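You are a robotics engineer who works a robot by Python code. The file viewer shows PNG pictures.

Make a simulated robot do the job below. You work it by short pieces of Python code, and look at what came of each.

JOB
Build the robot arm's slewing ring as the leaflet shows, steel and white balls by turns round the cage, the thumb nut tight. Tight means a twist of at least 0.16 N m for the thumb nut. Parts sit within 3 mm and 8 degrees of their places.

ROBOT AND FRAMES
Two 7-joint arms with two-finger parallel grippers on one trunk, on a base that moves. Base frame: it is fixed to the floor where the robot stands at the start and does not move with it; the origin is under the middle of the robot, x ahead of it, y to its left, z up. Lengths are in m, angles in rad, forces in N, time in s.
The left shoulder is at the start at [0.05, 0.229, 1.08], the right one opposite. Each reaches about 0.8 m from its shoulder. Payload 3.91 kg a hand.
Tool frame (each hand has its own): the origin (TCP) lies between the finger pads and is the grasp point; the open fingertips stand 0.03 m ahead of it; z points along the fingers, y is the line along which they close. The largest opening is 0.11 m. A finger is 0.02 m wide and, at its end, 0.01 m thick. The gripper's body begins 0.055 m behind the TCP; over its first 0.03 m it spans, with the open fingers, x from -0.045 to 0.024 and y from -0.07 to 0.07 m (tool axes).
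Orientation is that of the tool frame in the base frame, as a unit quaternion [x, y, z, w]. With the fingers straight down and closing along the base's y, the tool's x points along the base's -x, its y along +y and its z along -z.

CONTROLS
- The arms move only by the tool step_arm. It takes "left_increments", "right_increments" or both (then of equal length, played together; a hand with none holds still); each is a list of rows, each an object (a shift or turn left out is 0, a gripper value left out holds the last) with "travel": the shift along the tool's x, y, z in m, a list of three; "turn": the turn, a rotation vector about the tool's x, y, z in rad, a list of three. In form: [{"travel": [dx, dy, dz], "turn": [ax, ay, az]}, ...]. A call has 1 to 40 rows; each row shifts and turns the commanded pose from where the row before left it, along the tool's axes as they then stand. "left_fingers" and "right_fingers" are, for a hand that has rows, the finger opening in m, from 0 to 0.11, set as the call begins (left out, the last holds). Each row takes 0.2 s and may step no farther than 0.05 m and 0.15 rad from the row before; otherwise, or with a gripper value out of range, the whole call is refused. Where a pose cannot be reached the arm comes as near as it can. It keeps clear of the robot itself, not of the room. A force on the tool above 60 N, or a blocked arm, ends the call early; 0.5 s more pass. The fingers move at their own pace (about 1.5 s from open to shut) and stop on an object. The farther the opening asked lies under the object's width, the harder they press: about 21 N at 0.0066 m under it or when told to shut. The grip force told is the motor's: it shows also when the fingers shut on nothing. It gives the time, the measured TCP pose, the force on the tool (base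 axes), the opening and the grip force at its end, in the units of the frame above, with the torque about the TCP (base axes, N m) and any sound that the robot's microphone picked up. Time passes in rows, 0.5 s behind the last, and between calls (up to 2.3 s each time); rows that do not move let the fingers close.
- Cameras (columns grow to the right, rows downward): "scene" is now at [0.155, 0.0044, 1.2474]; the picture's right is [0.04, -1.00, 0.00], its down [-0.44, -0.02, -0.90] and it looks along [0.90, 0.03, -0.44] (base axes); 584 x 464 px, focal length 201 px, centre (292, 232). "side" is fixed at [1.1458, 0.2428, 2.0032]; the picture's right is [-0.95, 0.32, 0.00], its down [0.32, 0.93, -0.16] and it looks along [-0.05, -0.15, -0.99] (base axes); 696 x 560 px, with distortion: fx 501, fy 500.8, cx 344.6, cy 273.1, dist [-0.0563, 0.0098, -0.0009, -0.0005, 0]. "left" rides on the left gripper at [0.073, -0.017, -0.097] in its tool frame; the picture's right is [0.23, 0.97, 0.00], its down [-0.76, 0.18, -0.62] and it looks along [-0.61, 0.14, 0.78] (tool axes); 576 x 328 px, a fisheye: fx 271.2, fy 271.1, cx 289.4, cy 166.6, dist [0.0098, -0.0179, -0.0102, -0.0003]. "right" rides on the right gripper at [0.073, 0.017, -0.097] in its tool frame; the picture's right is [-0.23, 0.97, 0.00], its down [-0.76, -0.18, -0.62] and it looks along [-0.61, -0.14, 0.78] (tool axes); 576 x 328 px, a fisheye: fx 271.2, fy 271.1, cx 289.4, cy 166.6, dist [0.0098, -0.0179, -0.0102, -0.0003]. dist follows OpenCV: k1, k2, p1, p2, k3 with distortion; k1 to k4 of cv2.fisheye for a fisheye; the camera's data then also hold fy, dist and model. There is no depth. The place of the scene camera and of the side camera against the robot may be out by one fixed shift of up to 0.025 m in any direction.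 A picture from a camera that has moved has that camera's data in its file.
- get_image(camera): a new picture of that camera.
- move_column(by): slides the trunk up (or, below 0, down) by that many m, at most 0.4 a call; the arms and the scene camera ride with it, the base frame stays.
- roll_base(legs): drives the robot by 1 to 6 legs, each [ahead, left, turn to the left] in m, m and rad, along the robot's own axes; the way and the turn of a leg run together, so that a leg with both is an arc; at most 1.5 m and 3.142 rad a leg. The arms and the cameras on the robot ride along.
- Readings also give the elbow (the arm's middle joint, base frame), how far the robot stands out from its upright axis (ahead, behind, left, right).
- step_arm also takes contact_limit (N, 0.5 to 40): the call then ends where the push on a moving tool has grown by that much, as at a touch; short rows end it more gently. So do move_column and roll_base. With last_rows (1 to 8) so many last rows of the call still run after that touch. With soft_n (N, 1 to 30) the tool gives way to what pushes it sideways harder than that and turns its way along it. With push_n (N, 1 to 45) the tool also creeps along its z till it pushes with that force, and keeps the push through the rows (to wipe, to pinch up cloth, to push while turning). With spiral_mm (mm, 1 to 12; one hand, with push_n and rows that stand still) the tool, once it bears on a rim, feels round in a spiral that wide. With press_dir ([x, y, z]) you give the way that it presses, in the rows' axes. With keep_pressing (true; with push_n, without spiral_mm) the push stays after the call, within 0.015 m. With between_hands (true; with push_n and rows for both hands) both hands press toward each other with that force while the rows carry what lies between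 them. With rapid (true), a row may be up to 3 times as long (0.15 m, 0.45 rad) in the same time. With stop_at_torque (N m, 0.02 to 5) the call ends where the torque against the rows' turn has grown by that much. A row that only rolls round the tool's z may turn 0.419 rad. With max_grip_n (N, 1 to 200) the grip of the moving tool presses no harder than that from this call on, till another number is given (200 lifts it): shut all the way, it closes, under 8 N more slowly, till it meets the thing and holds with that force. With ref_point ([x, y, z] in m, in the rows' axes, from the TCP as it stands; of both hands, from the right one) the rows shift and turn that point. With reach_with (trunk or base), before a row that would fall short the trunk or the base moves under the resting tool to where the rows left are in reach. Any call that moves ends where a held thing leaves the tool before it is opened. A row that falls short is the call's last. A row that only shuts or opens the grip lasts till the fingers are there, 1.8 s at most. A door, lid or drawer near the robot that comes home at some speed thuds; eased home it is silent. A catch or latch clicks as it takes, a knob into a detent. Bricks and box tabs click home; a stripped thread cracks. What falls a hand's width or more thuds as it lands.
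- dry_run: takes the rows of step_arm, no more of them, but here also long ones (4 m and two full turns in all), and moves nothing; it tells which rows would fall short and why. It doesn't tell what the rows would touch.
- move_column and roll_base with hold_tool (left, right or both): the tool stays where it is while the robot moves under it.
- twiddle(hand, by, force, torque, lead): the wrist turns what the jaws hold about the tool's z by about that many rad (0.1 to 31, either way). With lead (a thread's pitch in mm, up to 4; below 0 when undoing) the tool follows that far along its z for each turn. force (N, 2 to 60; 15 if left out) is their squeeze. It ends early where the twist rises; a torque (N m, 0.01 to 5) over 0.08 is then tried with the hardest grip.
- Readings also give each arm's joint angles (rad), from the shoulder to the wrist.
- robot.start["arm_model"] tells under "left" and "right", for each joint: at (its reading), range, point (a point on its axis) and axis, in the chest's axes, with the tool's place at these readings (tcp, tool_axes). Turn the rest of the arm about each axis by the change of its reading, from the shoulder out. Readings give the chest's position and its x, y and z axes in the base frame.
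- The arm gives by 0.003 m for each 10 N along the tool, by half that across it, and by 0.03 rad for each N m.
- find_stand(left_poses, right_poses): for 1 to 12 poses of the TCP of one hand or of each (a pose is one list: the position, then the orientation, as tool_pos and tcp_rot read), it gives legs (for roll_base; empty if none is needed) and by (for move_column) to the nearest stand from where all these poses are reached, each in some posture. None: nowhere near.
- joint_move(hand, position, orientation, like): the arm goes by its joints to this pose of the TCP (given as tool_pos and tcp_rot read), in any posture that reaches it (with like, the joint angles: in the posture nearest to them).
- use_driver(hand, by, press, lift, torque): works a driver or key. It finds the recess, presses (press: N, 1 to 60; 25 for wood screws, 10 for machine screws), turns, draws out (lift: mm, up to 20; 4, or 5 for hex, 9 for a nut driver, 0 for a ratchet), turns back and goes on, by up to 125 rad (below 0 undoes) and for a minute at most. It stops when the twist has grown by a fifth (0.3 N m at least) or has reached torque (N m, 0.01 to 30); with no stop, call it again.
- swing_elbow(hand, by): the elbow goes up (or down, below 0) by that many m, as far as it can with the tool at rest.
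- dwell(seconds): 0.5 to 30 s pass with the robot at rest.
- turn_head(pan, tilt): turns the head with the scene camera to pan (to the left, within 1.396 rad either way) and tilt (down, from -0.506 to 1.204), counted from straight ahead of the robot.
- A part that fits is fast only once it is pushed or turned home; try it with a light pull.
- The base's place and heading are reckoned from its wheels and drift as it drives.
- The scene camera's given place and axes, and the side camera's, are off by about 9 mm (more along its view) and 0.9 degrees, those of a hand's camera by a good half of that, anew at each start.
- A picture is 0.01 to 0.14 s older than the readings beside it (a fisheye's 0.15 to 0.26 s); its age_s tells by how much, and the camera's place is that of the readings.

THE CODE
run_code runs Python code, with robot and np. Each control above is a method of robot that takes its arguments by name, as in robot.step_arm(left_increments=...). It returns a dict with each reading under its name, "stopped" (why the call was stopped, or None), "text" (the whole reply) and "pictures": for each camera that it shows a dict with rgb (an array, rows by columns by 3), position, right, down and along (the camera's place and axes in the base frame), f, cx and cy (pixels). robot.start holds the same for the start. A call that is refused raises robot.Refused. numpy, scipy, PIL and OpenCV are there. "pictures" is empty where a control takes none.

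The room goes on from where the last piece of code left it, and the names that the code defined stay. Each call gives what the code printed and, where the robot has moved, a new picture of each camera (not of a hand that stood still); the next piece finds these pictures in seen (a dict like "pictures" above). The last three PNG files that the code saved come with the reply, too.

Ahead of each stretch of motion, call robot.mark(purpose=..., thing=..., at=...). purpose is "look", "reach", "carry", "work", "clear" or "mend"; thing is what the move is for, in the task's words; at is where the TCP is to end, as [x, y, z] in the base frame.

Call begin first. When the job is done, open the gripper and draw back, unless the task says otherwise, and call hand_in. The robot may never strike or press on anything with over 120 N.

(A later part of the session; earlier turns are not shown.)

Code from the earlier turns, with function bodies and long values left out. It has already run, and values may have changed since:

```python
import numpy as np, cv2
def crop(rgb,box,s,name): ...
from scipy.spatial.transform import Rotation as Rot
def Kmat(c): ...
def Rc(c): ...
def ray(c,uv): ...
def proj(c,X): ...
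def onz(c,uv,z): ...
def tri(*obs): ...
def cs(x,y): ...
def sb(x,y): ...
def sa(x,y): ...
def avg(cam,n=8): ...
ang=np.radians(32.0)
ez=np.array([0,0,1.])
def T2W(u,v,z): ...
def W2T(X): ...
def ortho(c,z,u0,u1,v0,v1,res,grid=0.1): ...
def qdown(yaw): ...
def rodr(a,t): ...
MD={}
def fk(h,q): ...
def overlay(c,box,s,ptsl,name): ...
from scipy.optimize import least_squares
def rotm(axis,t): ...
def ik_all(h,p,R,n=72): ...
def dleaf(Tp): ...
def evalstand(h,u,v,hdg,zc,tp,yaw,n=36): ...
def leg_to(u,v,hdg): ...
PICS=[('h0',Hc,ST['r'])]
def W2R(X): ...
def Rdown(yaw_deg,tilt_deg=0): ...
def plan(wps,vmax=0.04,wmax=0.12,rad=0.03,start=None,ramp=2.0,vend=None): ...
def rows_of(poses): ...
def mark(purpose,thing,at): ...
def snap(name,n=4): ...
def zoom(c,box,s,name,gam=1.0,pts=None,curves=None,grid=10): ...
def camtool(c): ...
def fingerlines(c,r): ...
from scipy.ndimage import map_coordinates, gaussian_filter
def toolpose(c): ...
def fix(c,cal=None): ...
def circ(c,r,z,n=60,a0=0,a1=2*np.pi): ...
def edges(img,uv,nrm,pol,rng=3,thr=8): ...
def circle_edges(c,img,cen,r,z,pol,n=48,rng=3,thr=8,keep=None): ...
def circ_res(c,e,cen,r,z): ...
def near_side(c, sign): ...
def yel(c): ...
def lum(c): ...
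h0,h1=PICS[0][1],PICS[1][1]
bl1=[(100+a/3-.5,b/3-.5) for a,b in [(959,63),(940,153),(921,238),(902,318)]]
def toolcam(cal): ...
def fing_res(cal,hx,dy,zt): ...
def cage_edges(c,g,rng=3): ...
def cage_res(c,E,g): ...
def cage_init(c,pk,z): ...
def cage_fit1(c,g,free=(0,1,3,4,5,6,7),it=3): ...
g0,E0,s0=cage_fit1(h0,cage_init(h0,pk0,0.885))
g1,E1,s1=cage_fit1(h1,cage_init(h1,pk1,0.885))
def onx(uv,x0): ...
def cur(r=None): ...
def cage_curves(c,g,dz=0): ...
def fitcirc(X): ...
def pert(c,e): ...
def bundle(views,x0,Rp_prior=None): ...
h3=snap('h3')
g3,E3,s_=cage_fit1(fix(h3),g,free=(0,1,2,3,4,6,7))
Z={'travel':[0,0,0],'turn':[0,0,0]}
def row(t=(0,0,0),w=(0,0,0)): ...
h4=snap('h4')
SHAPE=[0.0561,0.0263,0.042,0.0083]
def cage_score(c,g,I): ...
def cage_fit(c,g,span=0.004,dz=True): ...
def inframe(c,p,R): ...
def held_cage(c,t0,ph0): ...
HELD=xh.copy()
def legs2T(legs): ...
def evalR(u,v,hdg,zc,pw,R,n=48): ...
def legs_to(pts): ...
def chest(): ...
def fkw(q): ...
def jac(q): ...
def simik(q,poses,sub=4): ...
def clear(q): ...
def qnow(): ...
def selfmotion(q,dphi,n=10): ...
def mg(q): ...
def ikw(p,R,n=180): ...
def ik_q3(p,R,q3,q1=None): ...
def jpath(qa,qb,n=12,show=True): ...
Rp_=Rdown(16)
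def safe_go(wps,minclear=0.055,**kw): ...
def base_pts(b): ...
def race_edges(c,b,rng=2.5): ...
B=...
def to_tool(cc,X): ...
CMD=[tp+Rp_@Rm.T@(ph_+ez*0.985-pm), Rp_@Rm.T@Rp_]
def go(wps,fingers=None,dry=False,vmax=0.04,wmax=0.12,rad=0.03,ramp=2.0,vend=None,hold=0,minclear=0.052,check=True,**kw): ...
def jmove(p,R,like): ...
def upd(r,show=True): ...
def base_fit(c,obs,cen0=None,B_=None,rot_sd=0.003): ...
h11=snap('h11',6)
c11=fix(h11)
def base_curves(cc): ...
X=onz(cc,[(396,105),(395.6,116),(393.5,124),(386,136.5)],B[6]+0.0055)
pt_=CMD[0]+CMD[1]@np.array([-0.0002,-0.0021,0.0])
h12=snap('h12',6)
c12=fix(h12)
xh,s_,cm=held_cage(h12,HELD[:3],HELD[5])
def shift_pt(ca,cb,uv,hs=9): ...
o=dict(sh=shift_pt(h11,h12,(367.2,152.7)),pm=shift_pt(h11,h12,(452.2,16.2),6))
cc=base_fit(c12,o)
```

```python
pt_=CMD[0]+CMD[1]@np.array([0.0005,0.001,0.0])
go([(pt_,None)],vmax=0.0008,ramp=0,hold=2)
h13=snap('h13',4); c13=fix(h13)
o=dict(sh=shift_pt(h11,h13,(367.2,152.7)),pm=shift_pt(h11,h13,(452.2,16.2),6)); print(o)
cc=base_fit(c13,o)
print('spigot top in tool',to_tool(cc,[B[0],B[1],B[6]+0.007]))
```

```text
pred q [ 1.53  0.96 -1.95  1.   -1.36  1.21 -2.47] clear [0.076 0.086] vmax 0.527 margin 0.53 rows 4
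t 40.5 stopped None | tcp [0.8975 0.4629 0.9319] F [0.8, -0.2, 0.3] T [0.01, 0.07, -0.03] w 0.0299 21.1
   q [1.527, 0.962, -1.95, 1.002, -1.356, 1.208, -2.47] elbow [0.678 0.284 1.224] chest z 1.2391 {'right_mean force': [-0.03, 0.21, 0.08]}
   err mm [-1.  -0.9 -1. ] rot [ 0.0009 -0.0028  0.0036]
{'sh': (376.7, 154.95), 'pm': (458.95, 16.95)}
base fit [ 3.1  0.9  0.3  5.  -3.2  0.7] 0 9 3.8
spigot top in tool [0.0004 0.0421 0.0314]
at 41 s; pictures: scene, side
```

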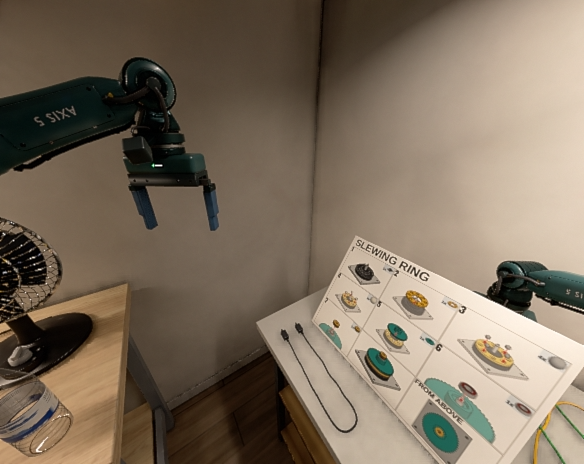

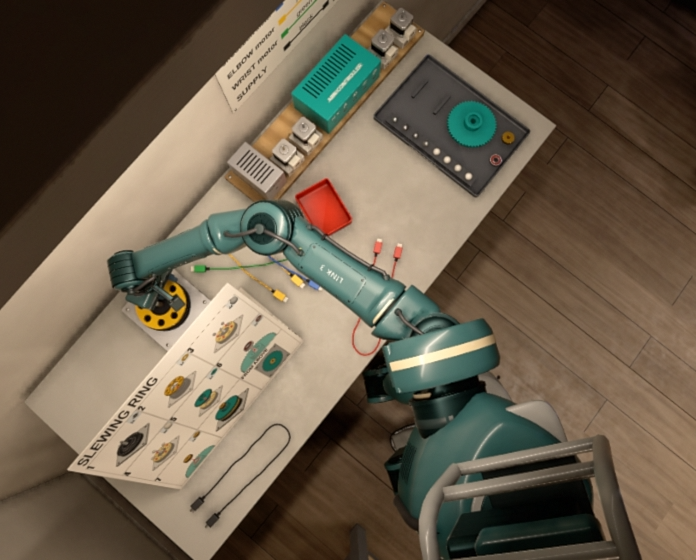

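```python
h14=snap('h14',4); c14=fix(h14)
o=dict(sh=shift_pt(h11,h14,(367.2,152.7)),pm=shift_pt(h11,h14,(452.2,16.2),6)); print(o)
cc=base_fit(c14,o)
print('spigot top in tool',to_tool(cc,[B[0],B[1],B[6]+0.007]))
for nm,c,r in PICS[-6:]:
    q=np.array(r['right_joint angles']); p,R,_,_=fk('right',q); A=np.array(r['chest axes']).T
    pw=np.array(r['chest position'])+A@p
    print(nm,'cam',W2T(toolpose(c)[0]),'read',W2T(r['right_tool_pos']),'fk',W2T(pw),r['chest position'],r['robot x, y, heading'],r['chest axes'][0])
zoom(h14,(300,70,420,180),9,'b.png',0.55);
```

```text
{'sh': (376.7, 154.95), 'pm': (458.95, 16.95)}
base fit [ 3.1  0.9  0.3  5.  -3.2  0.6] 0 11 3.9
spigot top in tool [0.0003 0.0421 0.0314]
h9 cam [0.7804 0.4616 1.0074] read [0.7809 0.461  1.0063] fk [0.7805 0.4608 1.0064] [0.9933, 0.4904, 1.2469] [0.9901, 0.4876, -0.063] [0.9979, -0.0645, -0.0004]
h10 cam [0.9087 0.4627 0.9851] read [0.908  0.4633 0.9841] fk [0.9072 0.463  0.9829] [0.9925, 0.4908, 1.2391] [0.9901, 0.4875, -0.063] [0.9979, -0.0645, 0.0]
h11 cam [0.9027 0.4624 0.935 ] read [0.9028 0.4625 0.9351] fk [0.902  0.4623 0.9341] [0.9926, 0.4908, 1.2391] [0.9901, 0.4875, -0.063] [0.9979, -0.0644, -0.0001]
h12 cam [0.8999 0.465  0.9331] read [0.8994 0.4636 0.9328] fk [0.8989 0.4642 0.9316] [0.9925, 0.4909, 1.2391] [0.9901, 0.4876, -0.063] [0.9979, -0.0644, 0.0]
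h13 cam [0.898  0.4639 0.9316] read [0.8975 0.4629 0.9319] fk [0.8978 0.4633 0.9312] [0.9925, 0.4908, 1.2391] [0.9901, 0.4875, -0.063] [0.9979, -0.0644, 0.0]
h14 cam [0.898  0.4639 0.9316] read [0.8975 0.4629 0.9319] fk [0.8978 0.4633 0.9312] [0.9925, 0.4908, 1.2391] [0.9901, 0.4875, -0.063] [0.9979, -0.0644, 0.0]
at 41 s; pictures: b.png
```

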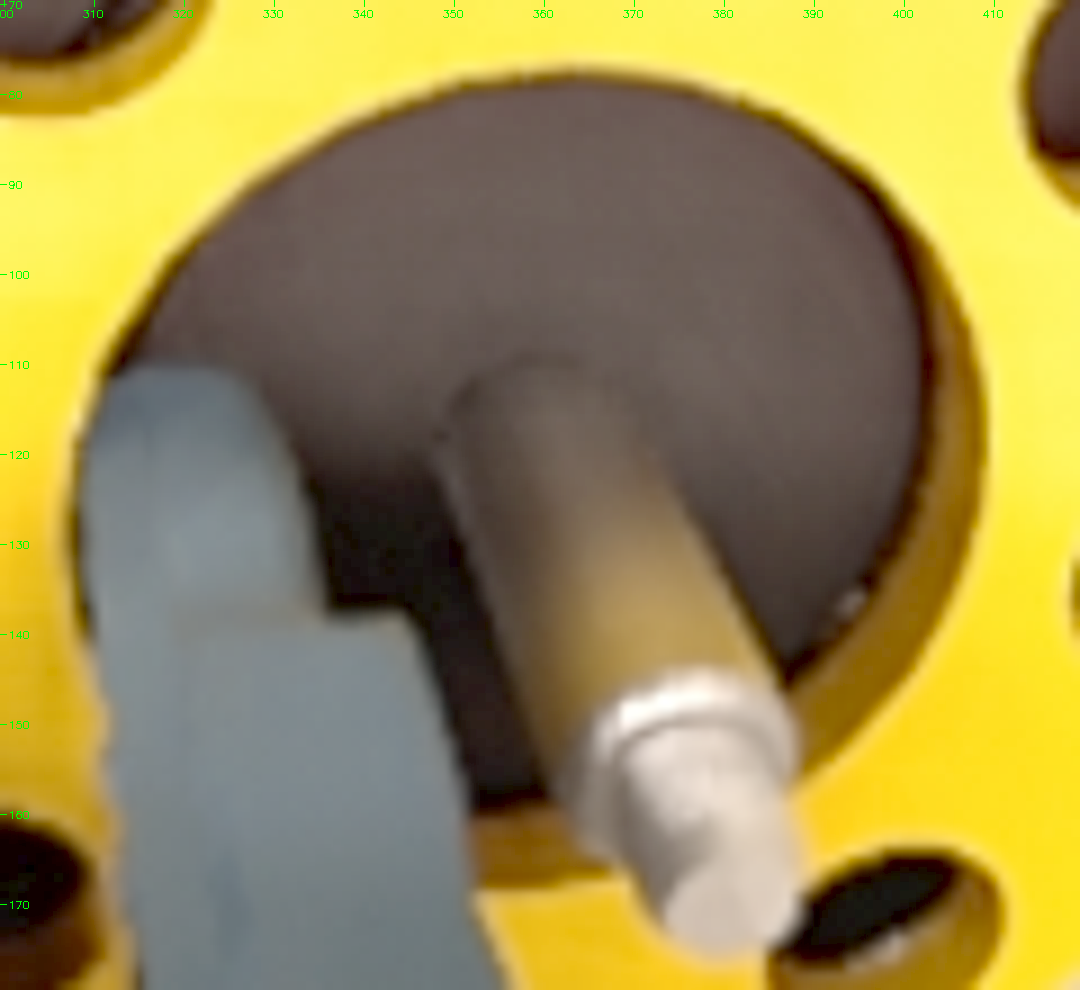

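```python
pt_=CMD[0]+CMD[1]@np.array([0.0,0.0015,0.0])
go([(pt_,None)],vmax=0.0008,ramp=0,hold=2)
h15=snap('h15',3); c15=fix(h15)
o=dict(sh=shift_pt(h11,h15,(367.2,152.7)),pm=shift_pt(h11,h15,(452.2,16.2),6))
cc=base_fit(c15,o); t_=to_tool(cc,[B[0],B[1],B[6]+0.007]); print('spigot top in tool',t_)
if np.hypot(t_[0]-0.0003,t_[1]-0.0404)<0.0012:
    mark('clear','cage',CMD[0]+ez*0.05)
    upd(robot.step_arm(right_increments=[Z],right_fingers=0.0355))
```

```text
pred q [ 1.53  0.95 -1.95  1.   -1.36  1.21 -2.46] clear [0.075 0.085] vmax 0.526 margin 0.54 rows 4
t 41.4 stopped None | tcp [0.9013 0.4625 0.9321] F [0.2, -0.3, 1.1] T [0.0, 0.02, 0.03] w 0.0299 21.1
   q [1.527, 0.955, -1.95, 0.998, -1.356, 1.21, -2.468] elbow [0.68  0.284 1.225] chest z 1.2391 {'right_mean force': [-0.47, -0.06, -0.03]}
   err mm [0.7 0.3 0.1] rot [ 0.0022 -0.004   0.004 ]
base fit [ 2.1  0.5 -0.4  2.7 -1.8  1.1] 0 14 2.6
spigot top in tool [0.0003 0.0397 0.0318]
t 42.0 stopped None | tcp [0.9014 0.4624 0.9321] F [0.5, -0.4, -0.3] T [0.01, -0.01, -0.02] w 0.0351 0.1
   q [1.527, 0.955, -1.95, 0.998, -1.356, 1.21, -2.468] elbow [0.68  0.284 1.225] chest z 1.2391 {'right_mean force': [-0.29, -0.04, 0.18]}
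at 42 s; pictures: scene, right, side
```

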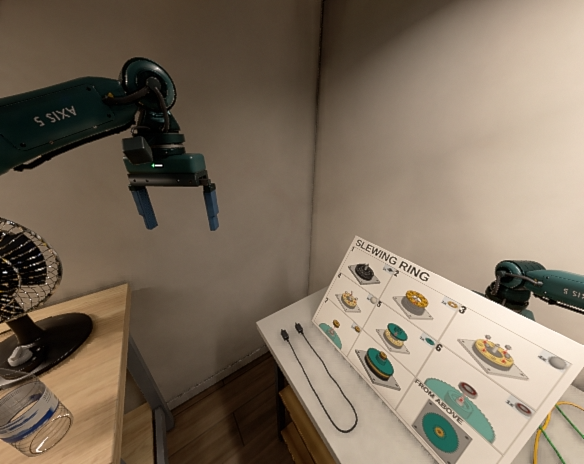

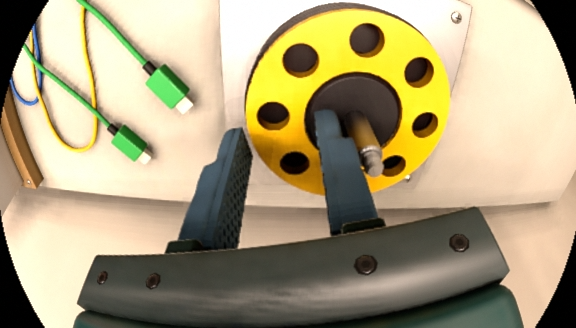

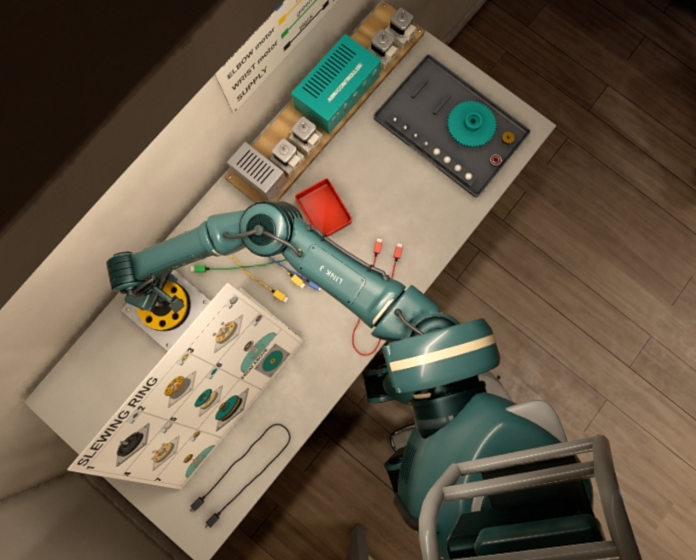

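```python
h16=snap('h16',4); c16=fix(h16)
xs,s_,cm=held_cage(h16,HELD[:3]+[0,0,0.011],HELD[5]); print('cage in tool',xs,s_)
o=dict(sh=shift_pt(h11,h16,(367.2,152.7)),pm=shift_pt(h11,h16,(452.2,16.2),6))
cc=base_fit(c16,o); print('race top in tool',to_tool(cc,[B[0],B[1],B[6]]))
g,E,s_=cage_fit(cc,np.r_[B[:2],B[6]+0.007,SHAPE,ang]); print(g,s_,g[:2]-B[:2],np.degrees(g[7]-ang)); CG=g.copy()
zoom(h16,(230,0,470,215),5,'a.png',0.6,curves=cage_curves(cc,g));
```

```text
cage in tool [ 0.0007  0.039   0.03   -0.0026  0.0033  1.3086] 0.28237005314083874
base fit [ 1.8  0.1 -0.6  4.  -2.8  1.1] 0 11 3.4
race top in tool [0.0004 0.0398 0.0386]
[1.5155 0.0006 0.9025 0.0561 0.0263 0.042  0.0083 0.5788] 0.3309944089296842 [-0.0008 -0.0004] 1.1637378640116263
at 42 s; pictures: a.png
```

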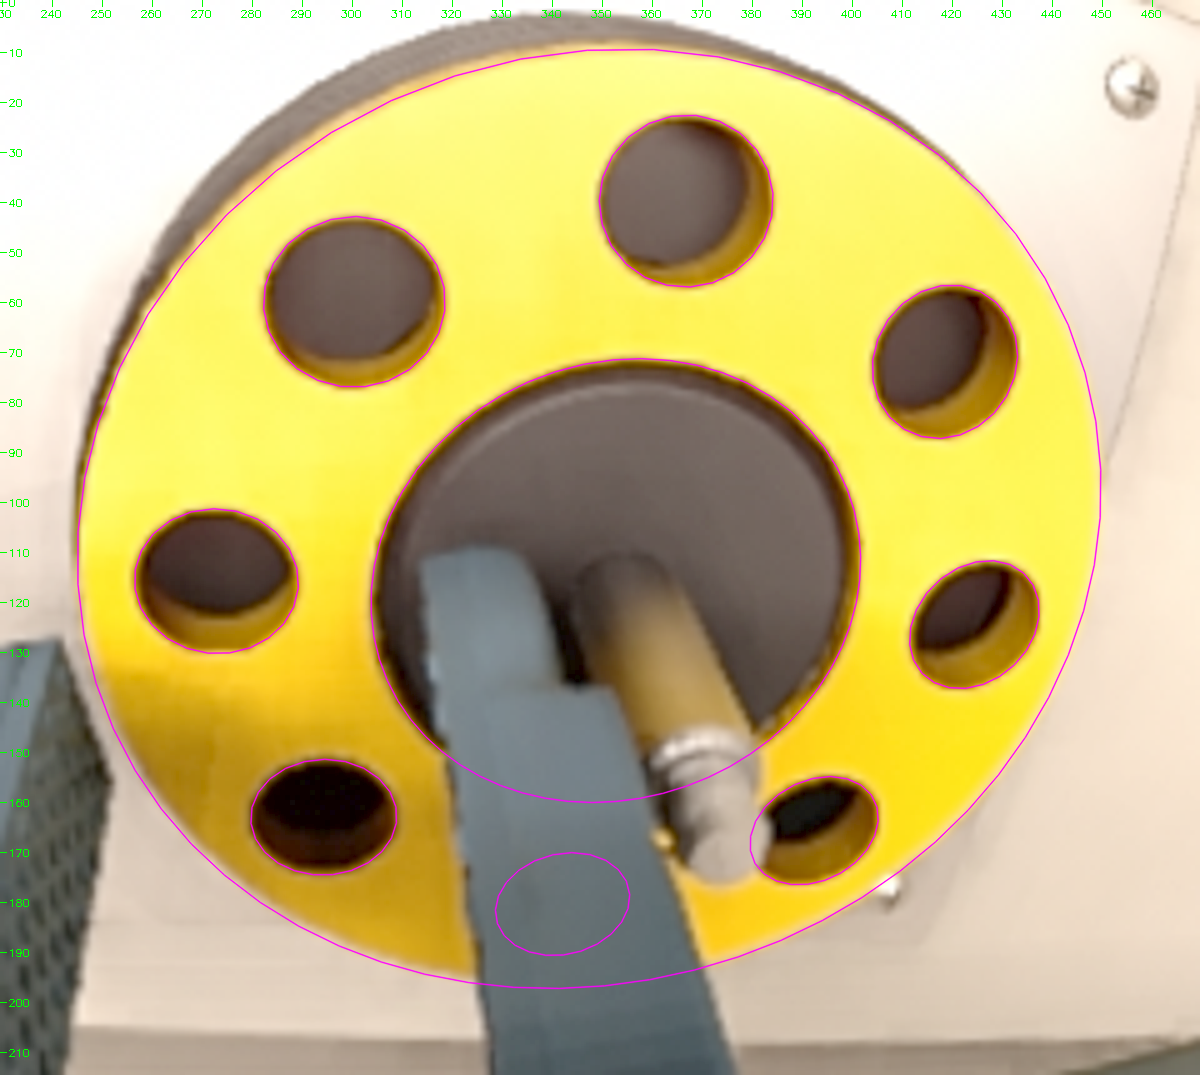

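```python
BC=np.r_[B[:2],0]; LEAF=dict(u0=0.80,u1=1.212,b=np.array([0.158,0.872]),t=np.array([0.305,1.136]))
def handpts(q):
    p,R=fkw(q)[:2]
    box=[(x_,y_,z_) for x_ in (-0.045,0.024) for y_ in (-0.07,0.07) for z_ in (-0.055,-0.11)]+[(0.1,y_,z_) for y_ in (0,0.04) for z_ in (-0.08,-0.125)]+[(0,0,0.035),(0,0.03,0.03),(0,-0.03,0.03)]
    return W2T(p+np.array(box)@R.T)
def jpath(qa,qb,n=10,show=True):
    out=[]
    for t in np.linspace(0,1,n+1):
        q=qa+(qb-qa)*t; p,R,P_,_=fkw(q); cl=clear(q); out.append(np.r_[W2T(p),np.degrees(np.arccos(-R[2,2])),cl,handpts(q)[:,2].min(),W2T(P_[5])[1]])
    if show: print(np.array(out).round(3))
    return np.array(out)
def ik_best(p,R,fam='A'):
    s=[q for q in ikw(p,R,360) if q[2]<-1 and (q[0]<0.6 if fam=='A' else q[0]>1)]; return max(s,key=mg)
# least-motion sweep in plain rows
for mid in ((0.55,0.36,1.05),(0.55,0.25,1.05),(0.6,0.3,1.15)):
    wp=[(CMD[0]+ez*0.06,None),(T2W(0.78,0.455,1.0),Rdown(0)),(T2W(*mid),Rdown(-90)),(T2W(0.265,0.327,0.955),Rdown(-180))]
    qs=simik(qnow(),plan(wp,0.04,0.14,0.06,tuple(CMD))); print(mid,len(qs),qs[-1].round(2),round(min(mg(q) for q in qs),2))
for stg,yw in (((0.78,0.45,1.0),15),((0.76,0.42,1.02),-30)):
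    qa=simik(qnow(),plan([(CMD[0]+ez*0.06,None),(T2W(*stg),Rdown(yw))],start=tuple(CMD)))[-1]; print('stage',qa.round(2))
    for v in (0.327,0.105):
        qb=ik_best(T2W(0.265,v,0.96),Rdown(-180)); print(qb.round(2)); jpath(qa,qb,8)
```

```text
(0.55, 0.36, 1.05) 29 [ 1.96  2.38 -1.72  1.1  -1.87  1.55 -0.31] 0.16
(0.55, 0.25, 1.05) 29 [ 1.97  2.38 -1.71  1.1  -1.89  1.56 -0.31] 0.02
(0.6, 0.3, 1.15) 29 [ 2.1   2.39 -1.65  1.1  -2.05  1.65 -0.35] -0.08
stage [ 1.77  1.38 -1.97  1.4  -1.5   1.38 -2.45]
[-0.44  1.85 -1.82  1.11  0.85  0.99 -1.27]
[[ 0.78   0.45   1.     0.     0.142  0.045  0.512  0.965  0.45 ]
 [ 0.731  0.387  0.919 19.016  0.155  0.07   0.471  0.886  0.449]
 [ 0.675  0.331  0.87  33.527  0.208  0.107  0.453  0.84   0.433]
 [ 0.616  0.29   0.845 42.165  0.267  0.159  0.423  0.811  0.408]
 [ 0.551  0.266  0.836 44.07   0.318  0.223  0.39   0.798  0.379]
 [ 0.48   0.26   0.842 39.407  0.328  0.305  0.396  0.801  0.352]
 [ 0.404  0.269  0.864 29.367  0.331  0.358  0.406  0.823  0.332]
 [ 0.329  0.292  0.903 15.659  0.329  0.418  0.413  0.867  0.323]
 [ 0.265  0.327  0.96   0.01   0.321  0.465  0.422  0.925  0.327]]
[-0.64  1.78 -2.04  1.71  1.46  1.11 -2.15]
[[ 0.78   0.45   1.     0.     0.142  0.045  0.512  0.965  0.45 ]
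 [ 0.741  0.343  0.909 26.044  0.138  0.049  0.436  0.878  0.427]
 [ 0.695  0.244  0.869 48.464  0.184  0.062  0.37   0.846  0.385]
 [ 0.653  0.171  0.859 64.292  0.24   0.099  0.309  0.823  0.33 ]
 [ 0.609  0.128  0.86  70.204  0.305  0.158  0.265  0.804  0.27 ]
 [ 0.553  0.109  0.861 64.533  0.324  0.239  0.256  0.809  0.212]
 [ 0.474  0.103  0.866 48.841  0.327  0.327  0.239  0.824  0.162]
 [ 0.374  0.102  0.894 26.378  0.325  0.393  0.218  0.853  0.125]
 [ 0.265  0.105  0.96   0.009  0.318  0.475  0.2    0.925  0.105]]
stage [ 1.85  1.51 -1.96  1.59 -1.56  1.46 -1.6 ]
[-0.44  1.85 -1.82  1.11  0.85  0.99 -1.27]
[[ 0.76   0.42   1.02   0.     0.14   0.034  0.494  0.985  0.42 ]
 [ 0.718  0.359  0.943 20.365  0.148  0.057  0.473  0.909  0.425]
 [ 0.67   0.306  0.898 36.124  0.202  0.098  0.437  0.86   0.416]
 [ 0.619  0.269  0.872 45.633  0.264  0.153  0.395  0.832  0.396]
 [ 0.561  0.251  0.86  47.783  0.32   0.226  0.394  0.818  0.371]
 [ 0.493  0.251  0.86  42.682  0.333  0.283  0.4    0.817  0.347]
 [ 0.416  0.264  0.873 31.707  0.334  0.346  0.403  0.833  0.329]
 [ 0.336  0.289  0.907 16.834  0.33   0.414  0.409  0.87   0.321]
 [ 0.265  0.327  0.96   0.01   0.321  0.465  0.422  0.925  0.327]]
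[-0.64  1.78 -2.04  1.71  1.46  1.11 -2.15]
[[ 0.76   0.42   1.02   0.     0.14   0.034  0.494  0.985  0.42 ]
 [ 0.728  0.316  0.936 27.368  0.126  0.031  0.434  0.902  0.403]
 [ 0.69   0.221  0.901 51.203  0.172  0.043  0.359  0.868  0.368]
 [ 0.656  0.154  0.894 68.23   0.228  0.084  0.286  0.838  0.319]
 [ 0.62   0.119  0.891 74.605  0.297  0.151  0.275  0.826  0.264]
 [ 0.569  0.106  0.884 68.363  0.329  0.232  0.26   0.831  0.209]
 [ 0.49   0.103  0.879 51.436  0.329  0.31   0.239  0.837  0.161]
 [ 0.383  0.103  0.897 27.605  0.326  0.385  0.216  0.857  0.125]
 [ 0.265  0.105  0.96   0.009  0.318  0.475  0.2    0.925  0.105]]
at 42 s; pictures: none, as the robot has not moved
```

```python
for v in (0.327,0.263,0.2,0.105):
    print('ball v',v)
    s=[q for q in ikw(T2W(0.266,v,0.905),Rdown(-180),36) if q[2]<0 and mg(q)>0.05]
    for q in sorted(s,key=lambda q:q[0]): print('   ',q.round(2),round(mg(q),2))
def follow(q,wps,start,**kw):
    poses=plan(wps,kw.get('vmax',0.04),kw.get('wmax',0.14),kw.get('rad',0.06),start); return simik(q,poses,3)
print('--- self-motion at the singular point, then plain rows')
for S_,yw in (((0.74,0.43,1.01),-20),((0.70,0.43,1.01),-40),((0.66,0.43,1.02),-60)):
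    st=(T2W(*S_),Rdown(yw)); qa=follow(qnow(),[(CMD[0]+ez*0.06,None),(T2W(0.82,0.455,1.0),Rdown(5)),st],tuple(CMD))[-1]; print(S_,qa.round(2))
    for q1 in (0.6,0.3,0,-0.3):
        s=ikw(*st,1440); q=min([q for q in s if q[2]<0.5 and q[1]>1.3],key=lambda q:abs(q[0]-q1)); o=[]
        for v in (0.327,0.105):
            qs=follow(q,[(T2W(0.266,v,0.97),Rdown(-180)),(T2W(0.266,v,0.905),None)],st); o+=[qs[-1][:5].round(2),round(min(mg(x) for x in qs),2)]
        print('    ',q[:5].round(2),*o)
```

```text
ball v 0.327
    [-0.64  1.73 -1.61  1.03  0.88  0.93 -1.26] 0.52
    [-0.14  1.75 -1.94  1.03  0.68  0.87 -1.18] 0.62
    [ 0.24  1.79 -2.17  1.03  0.47  0.83 -1.08] 0.4
    [ 0.52  1.84 -2.28  1.03  0.24  0.79 -0.97] 0.28
    [ 0.74  1.9  -2.34  1.03  0.    0.78 -0.85] 0.23
    [ 0.91  1.96 -2.35  1.03 -0.23  0.79 -0.73] 0.22
    [ 1.06  2.01 -2.33  1.03 -0.46  0.82 -0.61] 0.23
    [ 1.2   2.07 -2.3   1.03 -0.68  0.87 -0.52] 0.27
    [ 1.32  2.13 -2.26  1.03 -0.88  0.93 -0.44] 0.31
    [ 1.45  2.18 -2.21  1.03 -1.07  1.   -0.38] 0.36
    [ 1.56  2.23 -2.15  1.03 -1.24  1.08 -0.34] 0.34
    [ 1.68  2.27 -2.08  1.03 -1.4   1.17 -0.31] 0.3
    [ 1.79  2.31 -2.02  1.03 -1.55  1.25 -0.3 ] 0.26
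    [ 1.9   2.34 -1.95  1.03 -1.7   1.34 -0.31] 0.22
    [ 2.02  2.37 -1.87  1.03 -1.85  1.43 -0.33] 0.2
    [ 2.13  2.39 -1.8   1.03 -2.    1.51 -0.36] 0.17
    [ 2.24  2.41 -1.72  1.03 -2.15  1.58 -0.4 ] 0.16
    [ 2.35  2.42 -1.64  1.03 -2.3   1.65 -0.45] 0.15
    [ 2.47  2.42 -1.56  1.03 -2.46  1.71 -0.52] 0.15
    [ 2.58  2.42 -1.48  1.03 -2.63  1.76 -0.59] 0.15
    [ 2.69  2.41 -1.41  1.03 -2.79  1.8  -0.67] 0.07
ball v 0.263
    [-0.84  1.77 -1.56  1.28  1.17  0.93 -1.57] 0.31
    [-0.36  1.79 -1.89  1.28  0.99  0.84 -1.5 ] 0.67
    [ 0.03  1.84 -2.13  1.28  0.78  0.76 -1.41] 0.44
    [ 0.32  1.9  -2.26  1.28  0.55  0.69 -1.28] 0.3
    [ 0.54  1.96 -2.33  1.28  0.29  0.65 -1.12] 0.24
    [ 0.72  2.04 -2.35  1.28  0.01  0.63 -0.95] 0.22
    [ 0.87  2.11 -2.34  1.28 -0.27  0.65 -0.77] 0.22
    [ 1.01  2.18 -2.32  1.28 -0.54  0.69 -0.62] 0.25
    [ 1.14  2.25 -2.28  1.28 -0.77  0.75 -0.49] 0.29
    [ 1.26  2.31 -2.23  1.28 -0.98  0.83 -0.39] 0.25
    [ 1.38  2.37 -2.17  1.28 -1.16  0.93 -0.33] 0.19
    [ 1.49  2.43 -2.11  1.28 -1.32  1.03 -0.28] 0.14
    [ 1.61  2.48 -2.04  1.28 -1.47  1.13 -0.26] 0.09
ball v 0.2
    [-0.7   1.77 -1.74  1.47  1.3   0.92 -1.81] 0.45
    [-0.2   1.81 -2.1   1.47  1.13  0.81 -1.76] 0.47
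    [ 0.14  1.88 -2.3   1.47  0.94  0.7  -1.67] 0.27
    [ 0.38  1.96 -2.4   1.47  0.71  0.62 -1.54] 0.17
    [ 0.57  2.05 -2.43  1.47  0.43  0.55 -1.36] 0.14
    [ 0.72  2.13 -2.43  1.47  0.11  0.52 -1.13] 0.14
    [ 0.85  2.22 -2.41  1.47 -0.23  0.53 -0.9 ] 0.16
    [ 0.97  2.3  -2.37  1.47 -0.53  0.57 -0.68] 0.19
    [ 1.09  2.38 -2.32  1.47 -0.8   0.65 -0.52] 0.18
    [ 1.21  2.46 -2.27  1.47 -1.01  0.74 -0.41] 0.1
ball v 0.105
    [-0.66  1.68 -1.91  1.65  1.52  1.   -2.16] 0.49
    [ 0.03  1.76 -2.47  1.65  1.39  0.87 -2.14] 0.09
--- self-motion at the singular point, then plain rows
(0.74, 0.43, 1.01) [ 1.83  1.54 -1.96  1.55 -1.56  1.44 -1.83]
     [ 0.58  1.52 -0.67  1.55 -1.61] [ 1.    1.99 -2.34  1.03 -0.37] 0.23 [ 1.05  2.56 -2.46  1.65 -0.77] -0.07
     [ 0.3   1.49 -0.35  1.55 -1.64] [ 0.86  1.94 -2.35  1.03 -0.16] 0.22 [ 0.99  2.5  -2.5   1.65 -0.58] -0.02
     [ 0.12  1.33  0.    1.55 -1.81] [-0.6   0.72  1.63  1.03 -2.58] -0.01 [-0.72  0.11  1.86  1.65 -2.44] -0.13
     [-0.36  1.81  0.    1.55 -1.33] [ 0.77  1.91 -2.34  1.03 -0.04] 0.23 [ 0.96  2.47 -2.51  1.65 -0.48] 0.01
(0.7, 0.43, 1.01) [ 1.84  1.64 -1.94  1.58 -1.59  1.47 -1.56]
     [ 0.61  1.67 -0.81  1.58 -1.49] [ 1.06  2.02 -2.33  1.03 -0.47] 0.23 [ 1.08  2.58 -2.44  1.65 -0.85] -0.09
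     [ 0.3   1.71 -0.57  1.58 -1.43] [ 0.92  1.96 -2.35  1.03 -0.24] 0.22 [ 1.01  2.51 -2.48  1.65 -0.64] -0.03
     [ 0.    1.82 -0.4   1.58 -1.3 ] [ 0.8   1.92 -2.34  1.03 -0.08] 0.22 [ 0.97  2.47 -2.51  1.65 -0.49] 0.01
     [-0.3   1.34  0.42  1.58 -1.79] [-0.63  0.72  1.61  1.03 -2.52] 0.02 [-0.75  0.1   1.83  1.65 -2.4 ] -0.1
(0.66, 0.43, 1.02) [ 1.86  1.74 -1.9   1.59 -1.62  1.53 -1.29]
     [ 0.6   1.79 -0.9   1.59 -1.38] [ 1.1   2.03 -2.32  1.03 -0.52] 0.24 [ 1.1   2.6  -2.42  1.65 -0.9 ] -0.1
     [ 0.3   1.87 -0.72  1.59 -1.27] [ 0.94  1.97 -2.34  1.03 -0.28] 0.22 [ 1.02  2.52 -2.48  1.65 -0.67] -0.03
     [ 0.    2.01 -0.61  1.59 -1.06] [ 0.75  1.9  -2.34  1.03 -0.02] 0.23 [ 0.95  2.45 -2.52  1.65 -0.42] 0.03
     [-0.3   2.23 -0.63  1.59 -0.65] [ 0.36  1.81 -2.22  1.03  0.38] 0.32 [ 0.85  2.34 -2.58  1.65  0.  ] -0.02
at 42 s; pictures: none, as the robot has not moved
```

```python
LO,HI=MD['right']['rng'].T
def simik(q,poses,sub=3,lim=0.03):
    q=np.array(q,float); out=[]
    for (pa,Ra),(pb,Rb) in zip(poses[:-1],poses[1:]):
        rv=Rot.from_matrix(Rb@Ra.T).as_rotvec()
        for k in range(1,sub+1):
            pt=pa+(pb-pa)*k/sub; Rt=Rot.from_rotvec(rv*k/sub).as_matrix()@Ra
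            for it in range(2):
                J,p,R=jac(q); e=np.r_[pt-p,Rot.from_matrix(Rt@R.T).as_rotvec()]
                free=np.ones(7,bool); dq=np.zeros(7)
                for j in range(3):
                    Jf=J[:,free]; dq[free]=Jf.T@np.linalg.solve(Jf@Jf.T+1e-5*np.eye(6),e-J[:,~free]@dq[~free])
                    bad=free&((q+dq>HI-lim)|(q+dq<LO+lim))
                    if not bad.any(): break
                    dq[bad]=np.clip(q+dq,LO+lim,HI-lim)[bad]-q[bad]; free&=~bad
                q+=dq
        out.append(q.copy())
    return np.array(out)
def out_path(ball_uv,yaw0,zh=0.955,tilt=0):
    Rb_=Rdown(-180,tilt); up=np.r_[CMD[0][:2],0.995]
    return [(up,None),(T2W(0.78,0.445,1.005),Rdown(yaw0-35)),(T2W(0.52,0.35,1.02),Rdown(0.45*(yaw0-35)-0.55*180)),(T2W(ball_uv[0]+0.02,ball_uv[1],zh+0.035),Rb_),(T2W(*ball_uv,zh),Rb_)]
wp=out_path((0.266,0.327),16); wp[0]=(wp[0][0]-0.004*CMD[1][:,1],None)
qs=go(wp,dry=True,vmax=0.045,wmax=0.145,rad=[0.015,0.1,0.12,0.03],hold=1)
print(np.array([np.r_[W2T(fkw(q)[0]),q,clear(q),handpts(q)[:,2].min()] for q in qs[::2]]).round(2))
```

```text
pred q [ 1.92  2.38 -1.74  1.11 -1.83  1.52 -0.3 ] clear [0.084 0.043] vmax 0.527 margin 0.15 rows 29
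every row is in reach
[[ 0.9   0.46  0.95  1.56  0.97 -1.95  1.02 -1.37  1.24 -2.46  0.08  0.08  0.53  0.91]
 [ 0.87  0.46  1.    1.69  1.08 -1.96  1.16 -1.4   1.34 -2.31  0.11  0.06  0.52  0.96]
 [ 0.82  0.45  1.    1.76  1.27 -1.98  1.34 -1.46  1.36 -2.03  0.13  0.05  0.5   0.97]
 [ 0.76  0.43  1.01  1.82  1.49 -1.97  1.52 -1.54  1.41 -1.76  0.15  0.04  0.5   0.97]
 [ 0.72  0.42  1.01  1.84  1.62 -1.95  1.61 -1.59  1.46 -1.51  0.16  0.05  0.5   0.97]
 [ 0.67  0.41  1.01  1.86  1.78 -1.92  1.7  -1.64  1.51 -1.28  0.18  0.07  0.49  0.98]
 [ 0.62  0.39  1.01  1.86  1.93 -1.87  1.77 -1.67  1.57 -1.07  0.21  0.1   0.47  0.98]
 [ 0.58  0.37  1.02  1.85  2.07 -1.82  1.81 -1.7   1.61 -0.89  0.24  0.15  0.44  0.98]
 [ 0.53  0.36  1.01  1.85  2.19 -1.77  1.8  -1.72  1.63 -0.73  0.28  0.2   0.43  0.98]
 [ 0.48  0.35  1.01  1.84  2.3  -1.74  1.76 -1.74  1.64 -0.6   0.33  0.26  0.43  0.98]
 [ 0.42  0.34  1.01  1.84  2.37 -1.71  1.66 -1.76  1.64 -0.49  0.36  0.31  0.44  0.97]
 [ 0.37  0.34  1.    1.85  2.41 -1.69  1.52 -1.78  1.63 -0.37  0.36  0.36  0.44  0.97]
 [ 0.32  0.33  0.99  1.86  2.41 -1.67  1.35 -1.8   1.61 -0.26  0.36  0.41  0.43  0.96]
 [ 0.27  0.33  0.97  1.9   2.39 -1.71  1.16 -1.82  1.55 -0.26  0.36  0.46  0.42  0.93]]
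at 42 s; pictures: scene, side
```

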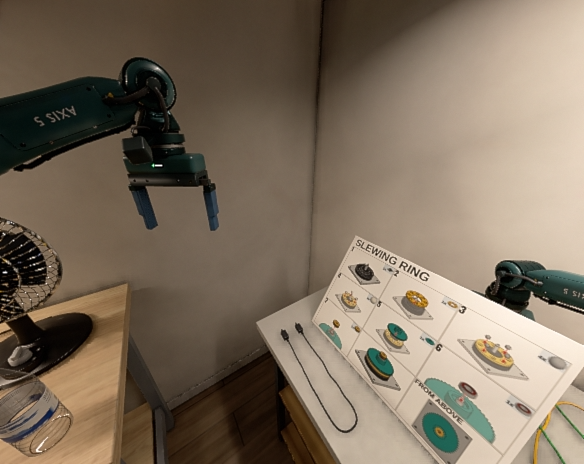

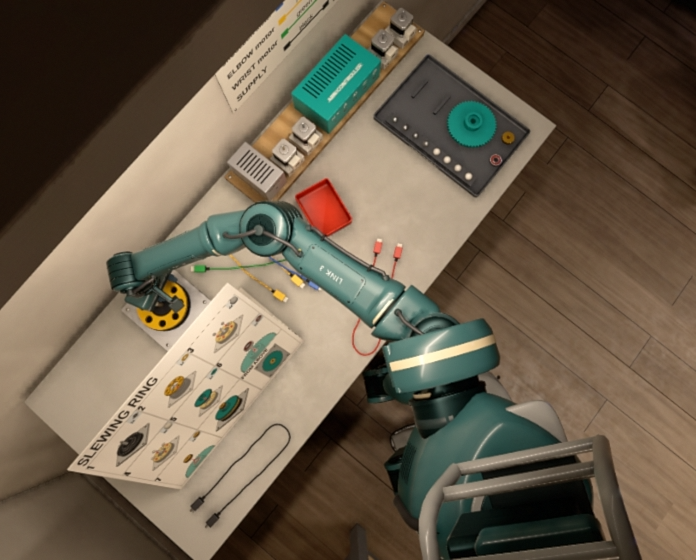

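```python
mark('reach','steel ball',T2W(0.266,0.327,0.905))
go(wp,vmax=0.045,wmax=0.145,rad=[0.015,0.1,0.12,0.03],hold=1)
b1=snap('b1',4); zoom(b1,(180,0,440,260),4,'a.png',0.7);
```

```text
pred q [ 1.92  2.38 -1.74  1.11 -1.83  1.52 -0.3 ] clear [0.084 0.043] vmax 0.527 margin 0.15 rows 29
t 48.0 stopped None | tcp [0.2684 0.3283 0.9545] F [0.5, -0.3, -0.2] T [0.03, 0.01, -0.02] w 0.0351 0.0
   q [1.918, 2.372, -1.747, 1.107, -1.819, 1.524, -0.297] elbow [0.371 0.047 1.165] chest z 1.2387 {}
   err mm [3.6 1.  1.5] rot [ 0.0025 -0.0032  0.0071]
at 48 s; pictures: scene, right, side, a.png
```

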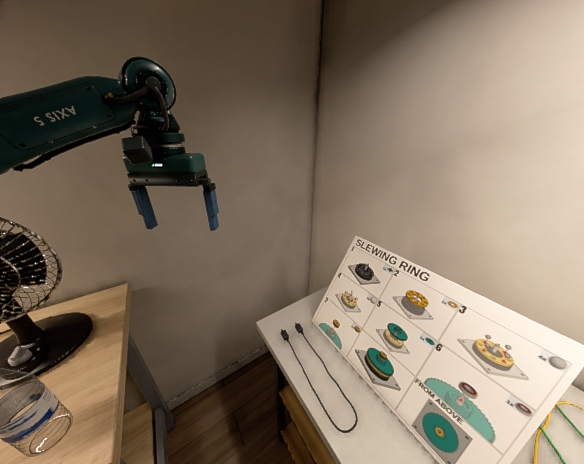

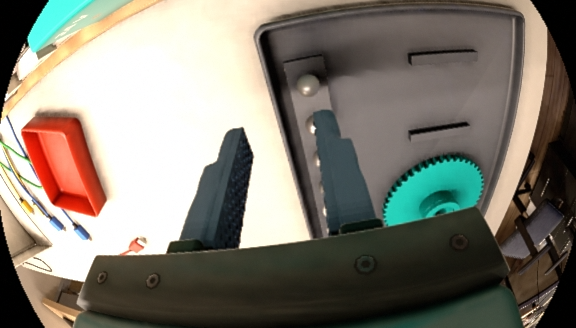

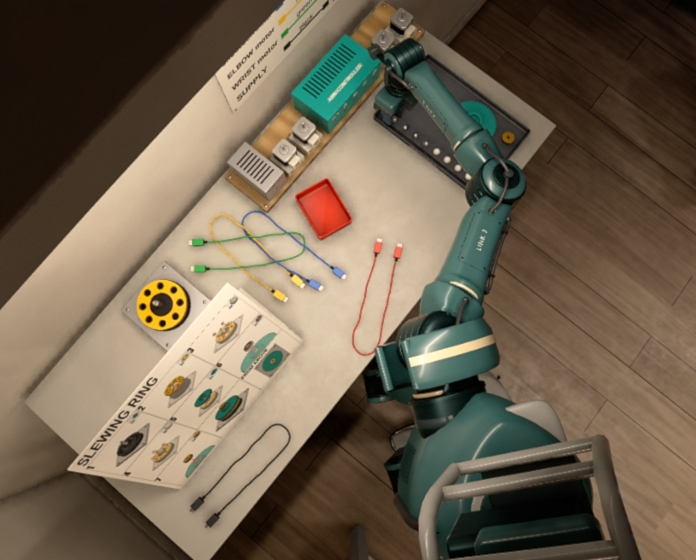

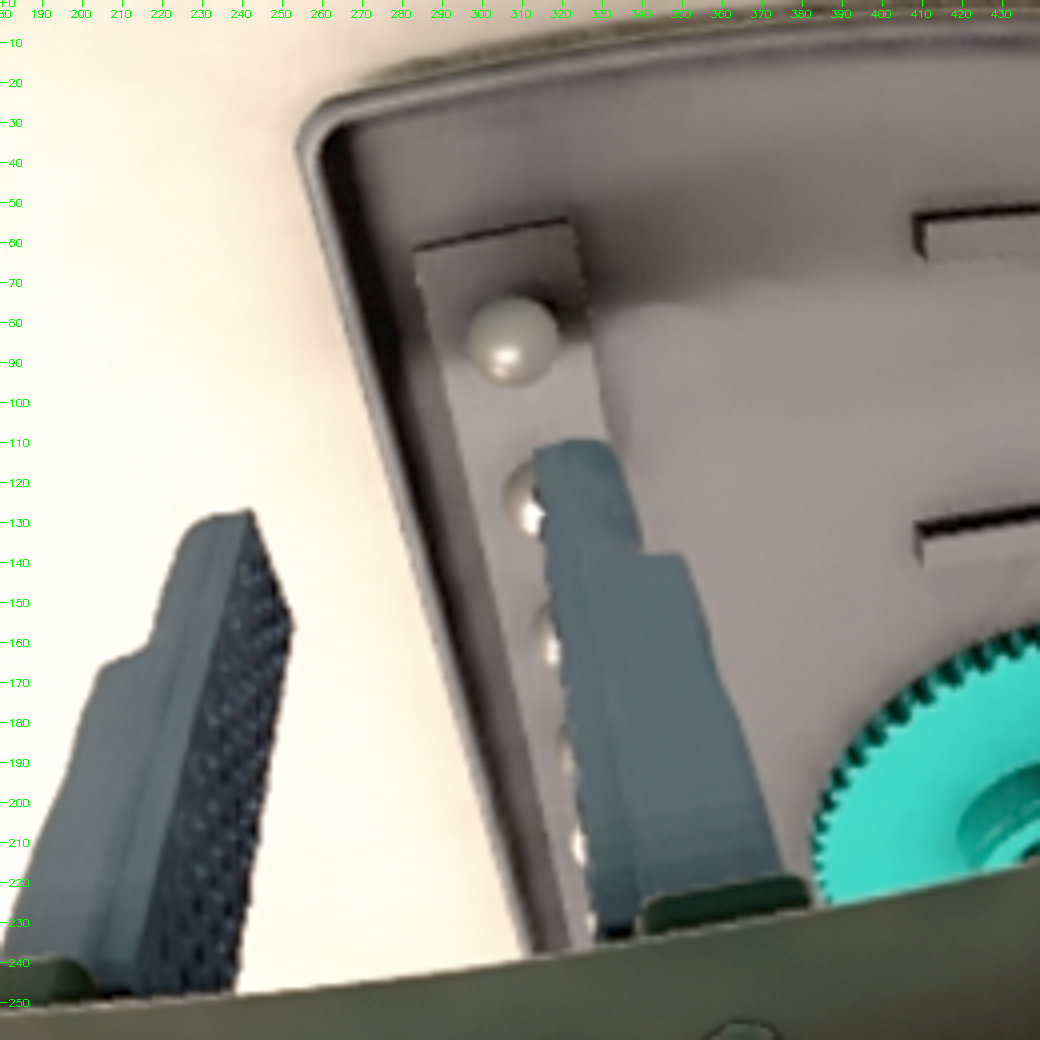

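```python
def ball_edges(c,X,r,rng=2.5,pol=0,thr=4,n=48,img=None):
    d=X-c['position']; D=np.linalg.norm(d); d/=D; e1=np.cross(d,[1,0.3,0.1]); e1/=np.linalg.norm(e1); e2=np.cross(d,e1)
    a=np.linspace(0,2*np.pi,n,endpoint=False); th=np.arcsin(r/D)
    dirs=lambda t: c['position']+np.cos(t)*d+np.sin(t)*(np.cos(a)[:,None]*e1+np.sin(a)[:,None]*e2)
    uv=proj(c,dirs(th)); nr=proj(c,dirs(th+1e-4))-uv; nr/=np.linalg.norm(nr,axis=1)[:,None]
    e,ok=edges(lum(c) if img is None else img,uv,nr,pol,rng,thr); return e[ok],uv
def ball_res(c,e,X,r):
    d=X-c['position']; D=np.linalg.norm(d); return (np.arccos(np.clip(ray(c,e)@d/D,-1,1))-np.arcsin(r/D))*c['f']
def ball_fit(c,X,r=0.008,z=None,pol=0,img=None):
    X=np.array(X,float)
    for it in range(4):
        e,_=ball_edges(c,X,r,2.5 if it<2 else 1.5,pol,img=img)
        if z is None: s=least_squares(lambda x:ball_res(c,e,x,r),X,loss='cauchy',f_scale=0.3,x_scale=0.001); X=s.x
        else: s=least_squares(lambda x:ball_res(c,e,np.r_[x[:2],z],x[2]),np.r_[X[:2],r],loss='cauchy',f_scale=0.3,x_scale=0.001); X=np.r_[s.x[:2],z]; r=s.x[2]
    return X,r,np.median(np.abs(s.fun)),len(e)
def cagecam(c,g0):
    g,E,s_=cage_fit(fix(c),g0); return inframe(fix(c),g[:3],rotm('z',g[7]+0.28))
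ca,cb,cc_=cagecam(h1,np.r_[g1[:2]+[0.003,0.001],0.879,SHAPE,g1[7]]),cagecam(h3,g3),cagecam(h4,g3)
zoom(h3,(480,0,545,60),10,'a.png',0.7); zoom(h1,(375,0,440,125),8,'b.png',0.7)
Xb,e=tri((ca,bl1[3]),(cb,(512.5,27.5))); print(Xb,e)
def f(x): return np.r_[ball_res(ca,ea,x[:3],x[3]),ball_res(cb,eb,x[:3],x[3]),ball_res(cc_,ec,x[:3],x[3])]
x=np.r_[Xb,0.008]
for it in range(4):
    ea,eb,ec=[ball_edges(c,x[:3],x[3],3 if it<2 else 1.5)[0] for c in (ca,cb,cc_)]
    s=least_squares(f,x,loss='cauchy',f_scale=0.3,x_scale=0.001); x=s.x
print('ball rel. cage top',x,np.median(np.abs(s.fun)))
cb1=fix(b1); X,r_,m,n=ball_fit(cb1,onz(cb1,(307.5,84.7),0.878)); print(W2T(X),m,n,to_tool(cb1,X))
zoom(b1,(280,60,340,110),14,'c.png',0.7,curves=[ball_edges(cb1,X,0.008)[1]]);
```

```text
[ 0.1037  0.0434 -0.0039] [np.float64(0.0003), np.float64(0.0003)]
ball rel. cage top [ 0.1041  0.0435 -0.0032  0.0079] 0.1390610987034143
[0.252  0.3294 0.8686] 0.15421811765243063 41 [0.0013 0.0179 0.0878]
at 48 s; pictures: a.png, b.png, c.png
```

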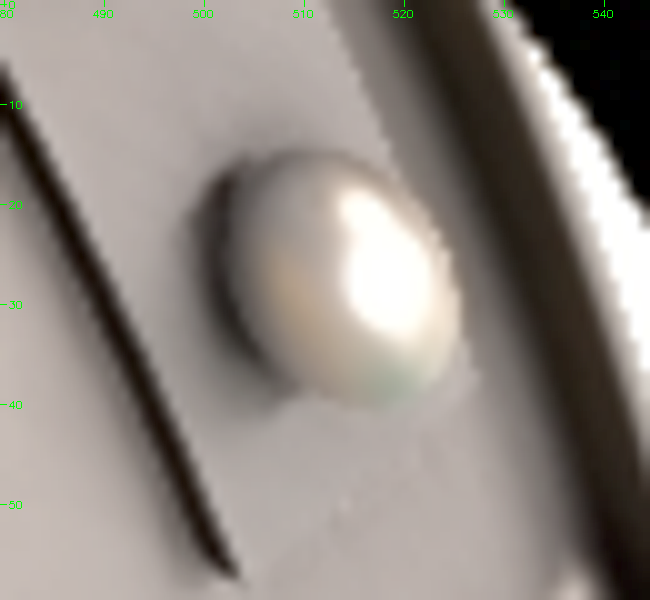

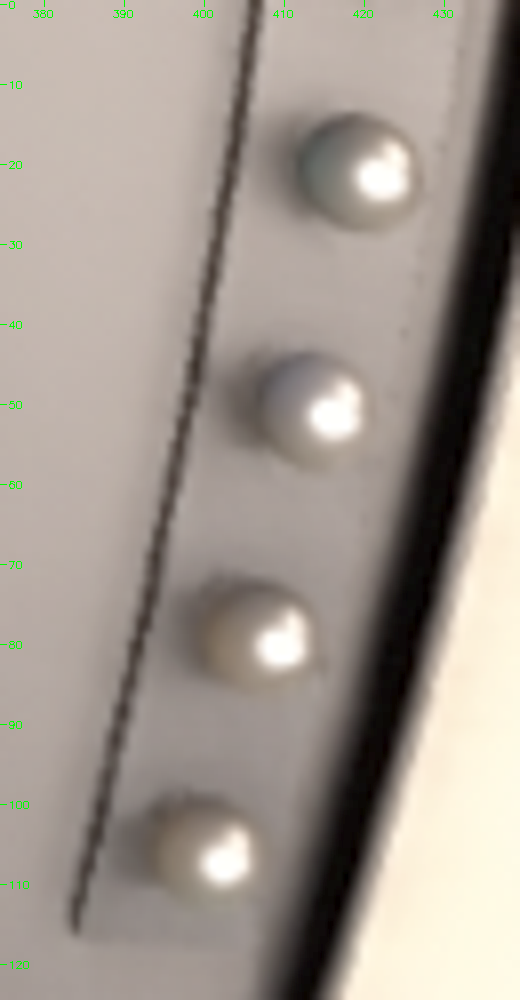

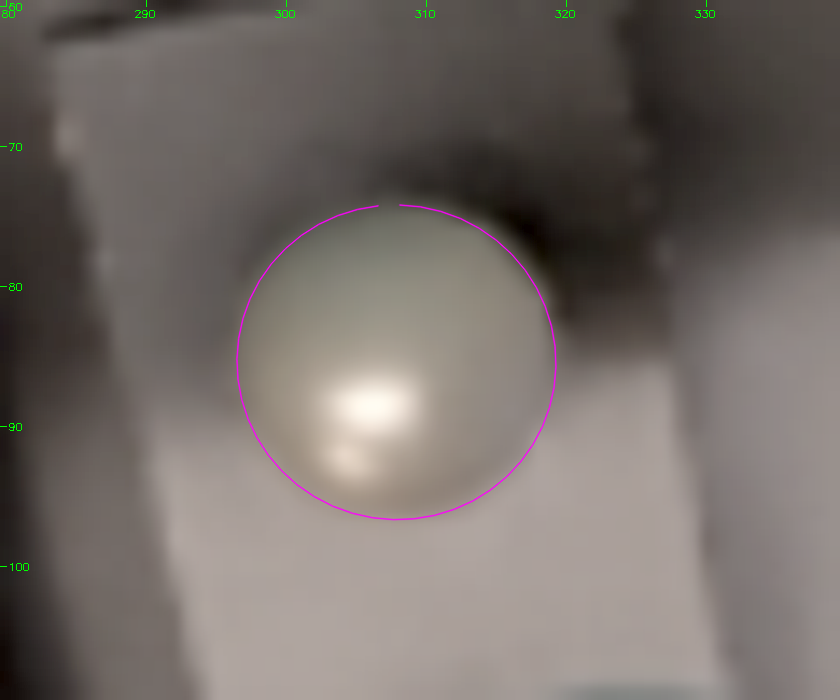

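```python
Xr,e=tri((ca,(384.6,116.5)),(cb,(503.6,57.3))); print('rack corner rel. cage top',Xr,e)
ca0=cagecam(h0,np.r_[g0[:2]+[0.002,0],0.879,SHAPE,g0[7]])
BALLS_C=[]
for uv in bl1[::-1]:
    X,r_,m,n=ball_fit(ca,onz(ca,uv,-0.0033),z=-0.0033); BALLS_C.append(X); print(X,r_,m)
print(np.linalg.norm(np.diff(BALLS_C,axis=0),axis=1))
# gear: tooth tips in the first-stand pictures
def teal(c): a=c['rgb'].astype(float); return (a[...,1]+a[...,2])/2-a[...,0]
def tooth_tips(c,z,cen,r0=0.06):
    a=np.linspace(0,2*np.pi,1440,endpoint=False); rs=np.arange(r0-0.012,r0+0.008,0.0001)
    X=np.stack([cen[0]+np.outer(np.cos(a),rs),cen[1]+np.outer(np.sin(a),rs),np.full((len(a),len(rs)),z)],-1); uv=proj(c,X)
    im=map_coordinates(lum(c),[uv[...,1],uv[...,0]],order=1,cval=0); return im
zoom(h3,(60,0,280,80),5,'a.png'); zoom(b1,(375,145,495,230),9,'b.png'); zoom(h0,(225,0,350,95),9,'c.png')
gc0=onz(ca0,(274.5,46.5),-0.003); print('gear centre',gc0,np.linalg.norm(gc0[:2]-BALLS_C[0][:2]))
X=onz(ca0,[(236,47),(313,47),(274,10.2),(276,83)],-0.003); print(fitcirc(X))
```

```text
rack corner rel. cage top [ 0.1051  0.0206 -0.0141] [np.float64(0.0002), np.float64(0.0002)]
[ 0.1014  0.0427 -0.0033] 0.007947086836261249 0.27410183510266484
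[ 0.0851  0.0693 -0.0033] 0.008189585241175698 0.2630664213841436
[ 0.0703  0.097  -0.0033] 0.007313862369353022 0.22514620722278364
[ 0.0542  0.1243 -0.0033] 0.007401804742439151 0.20391446047505635
[0.0312 0.0315 0.0316]
gear centre [-0.0702  0.1136 -0.003 ] 0.18570912832417472
(array([-0.0686,  0.1124]), np.float64(0.059294977996982086))
at 48 s; pictures: a.png, b.png, c.png
```

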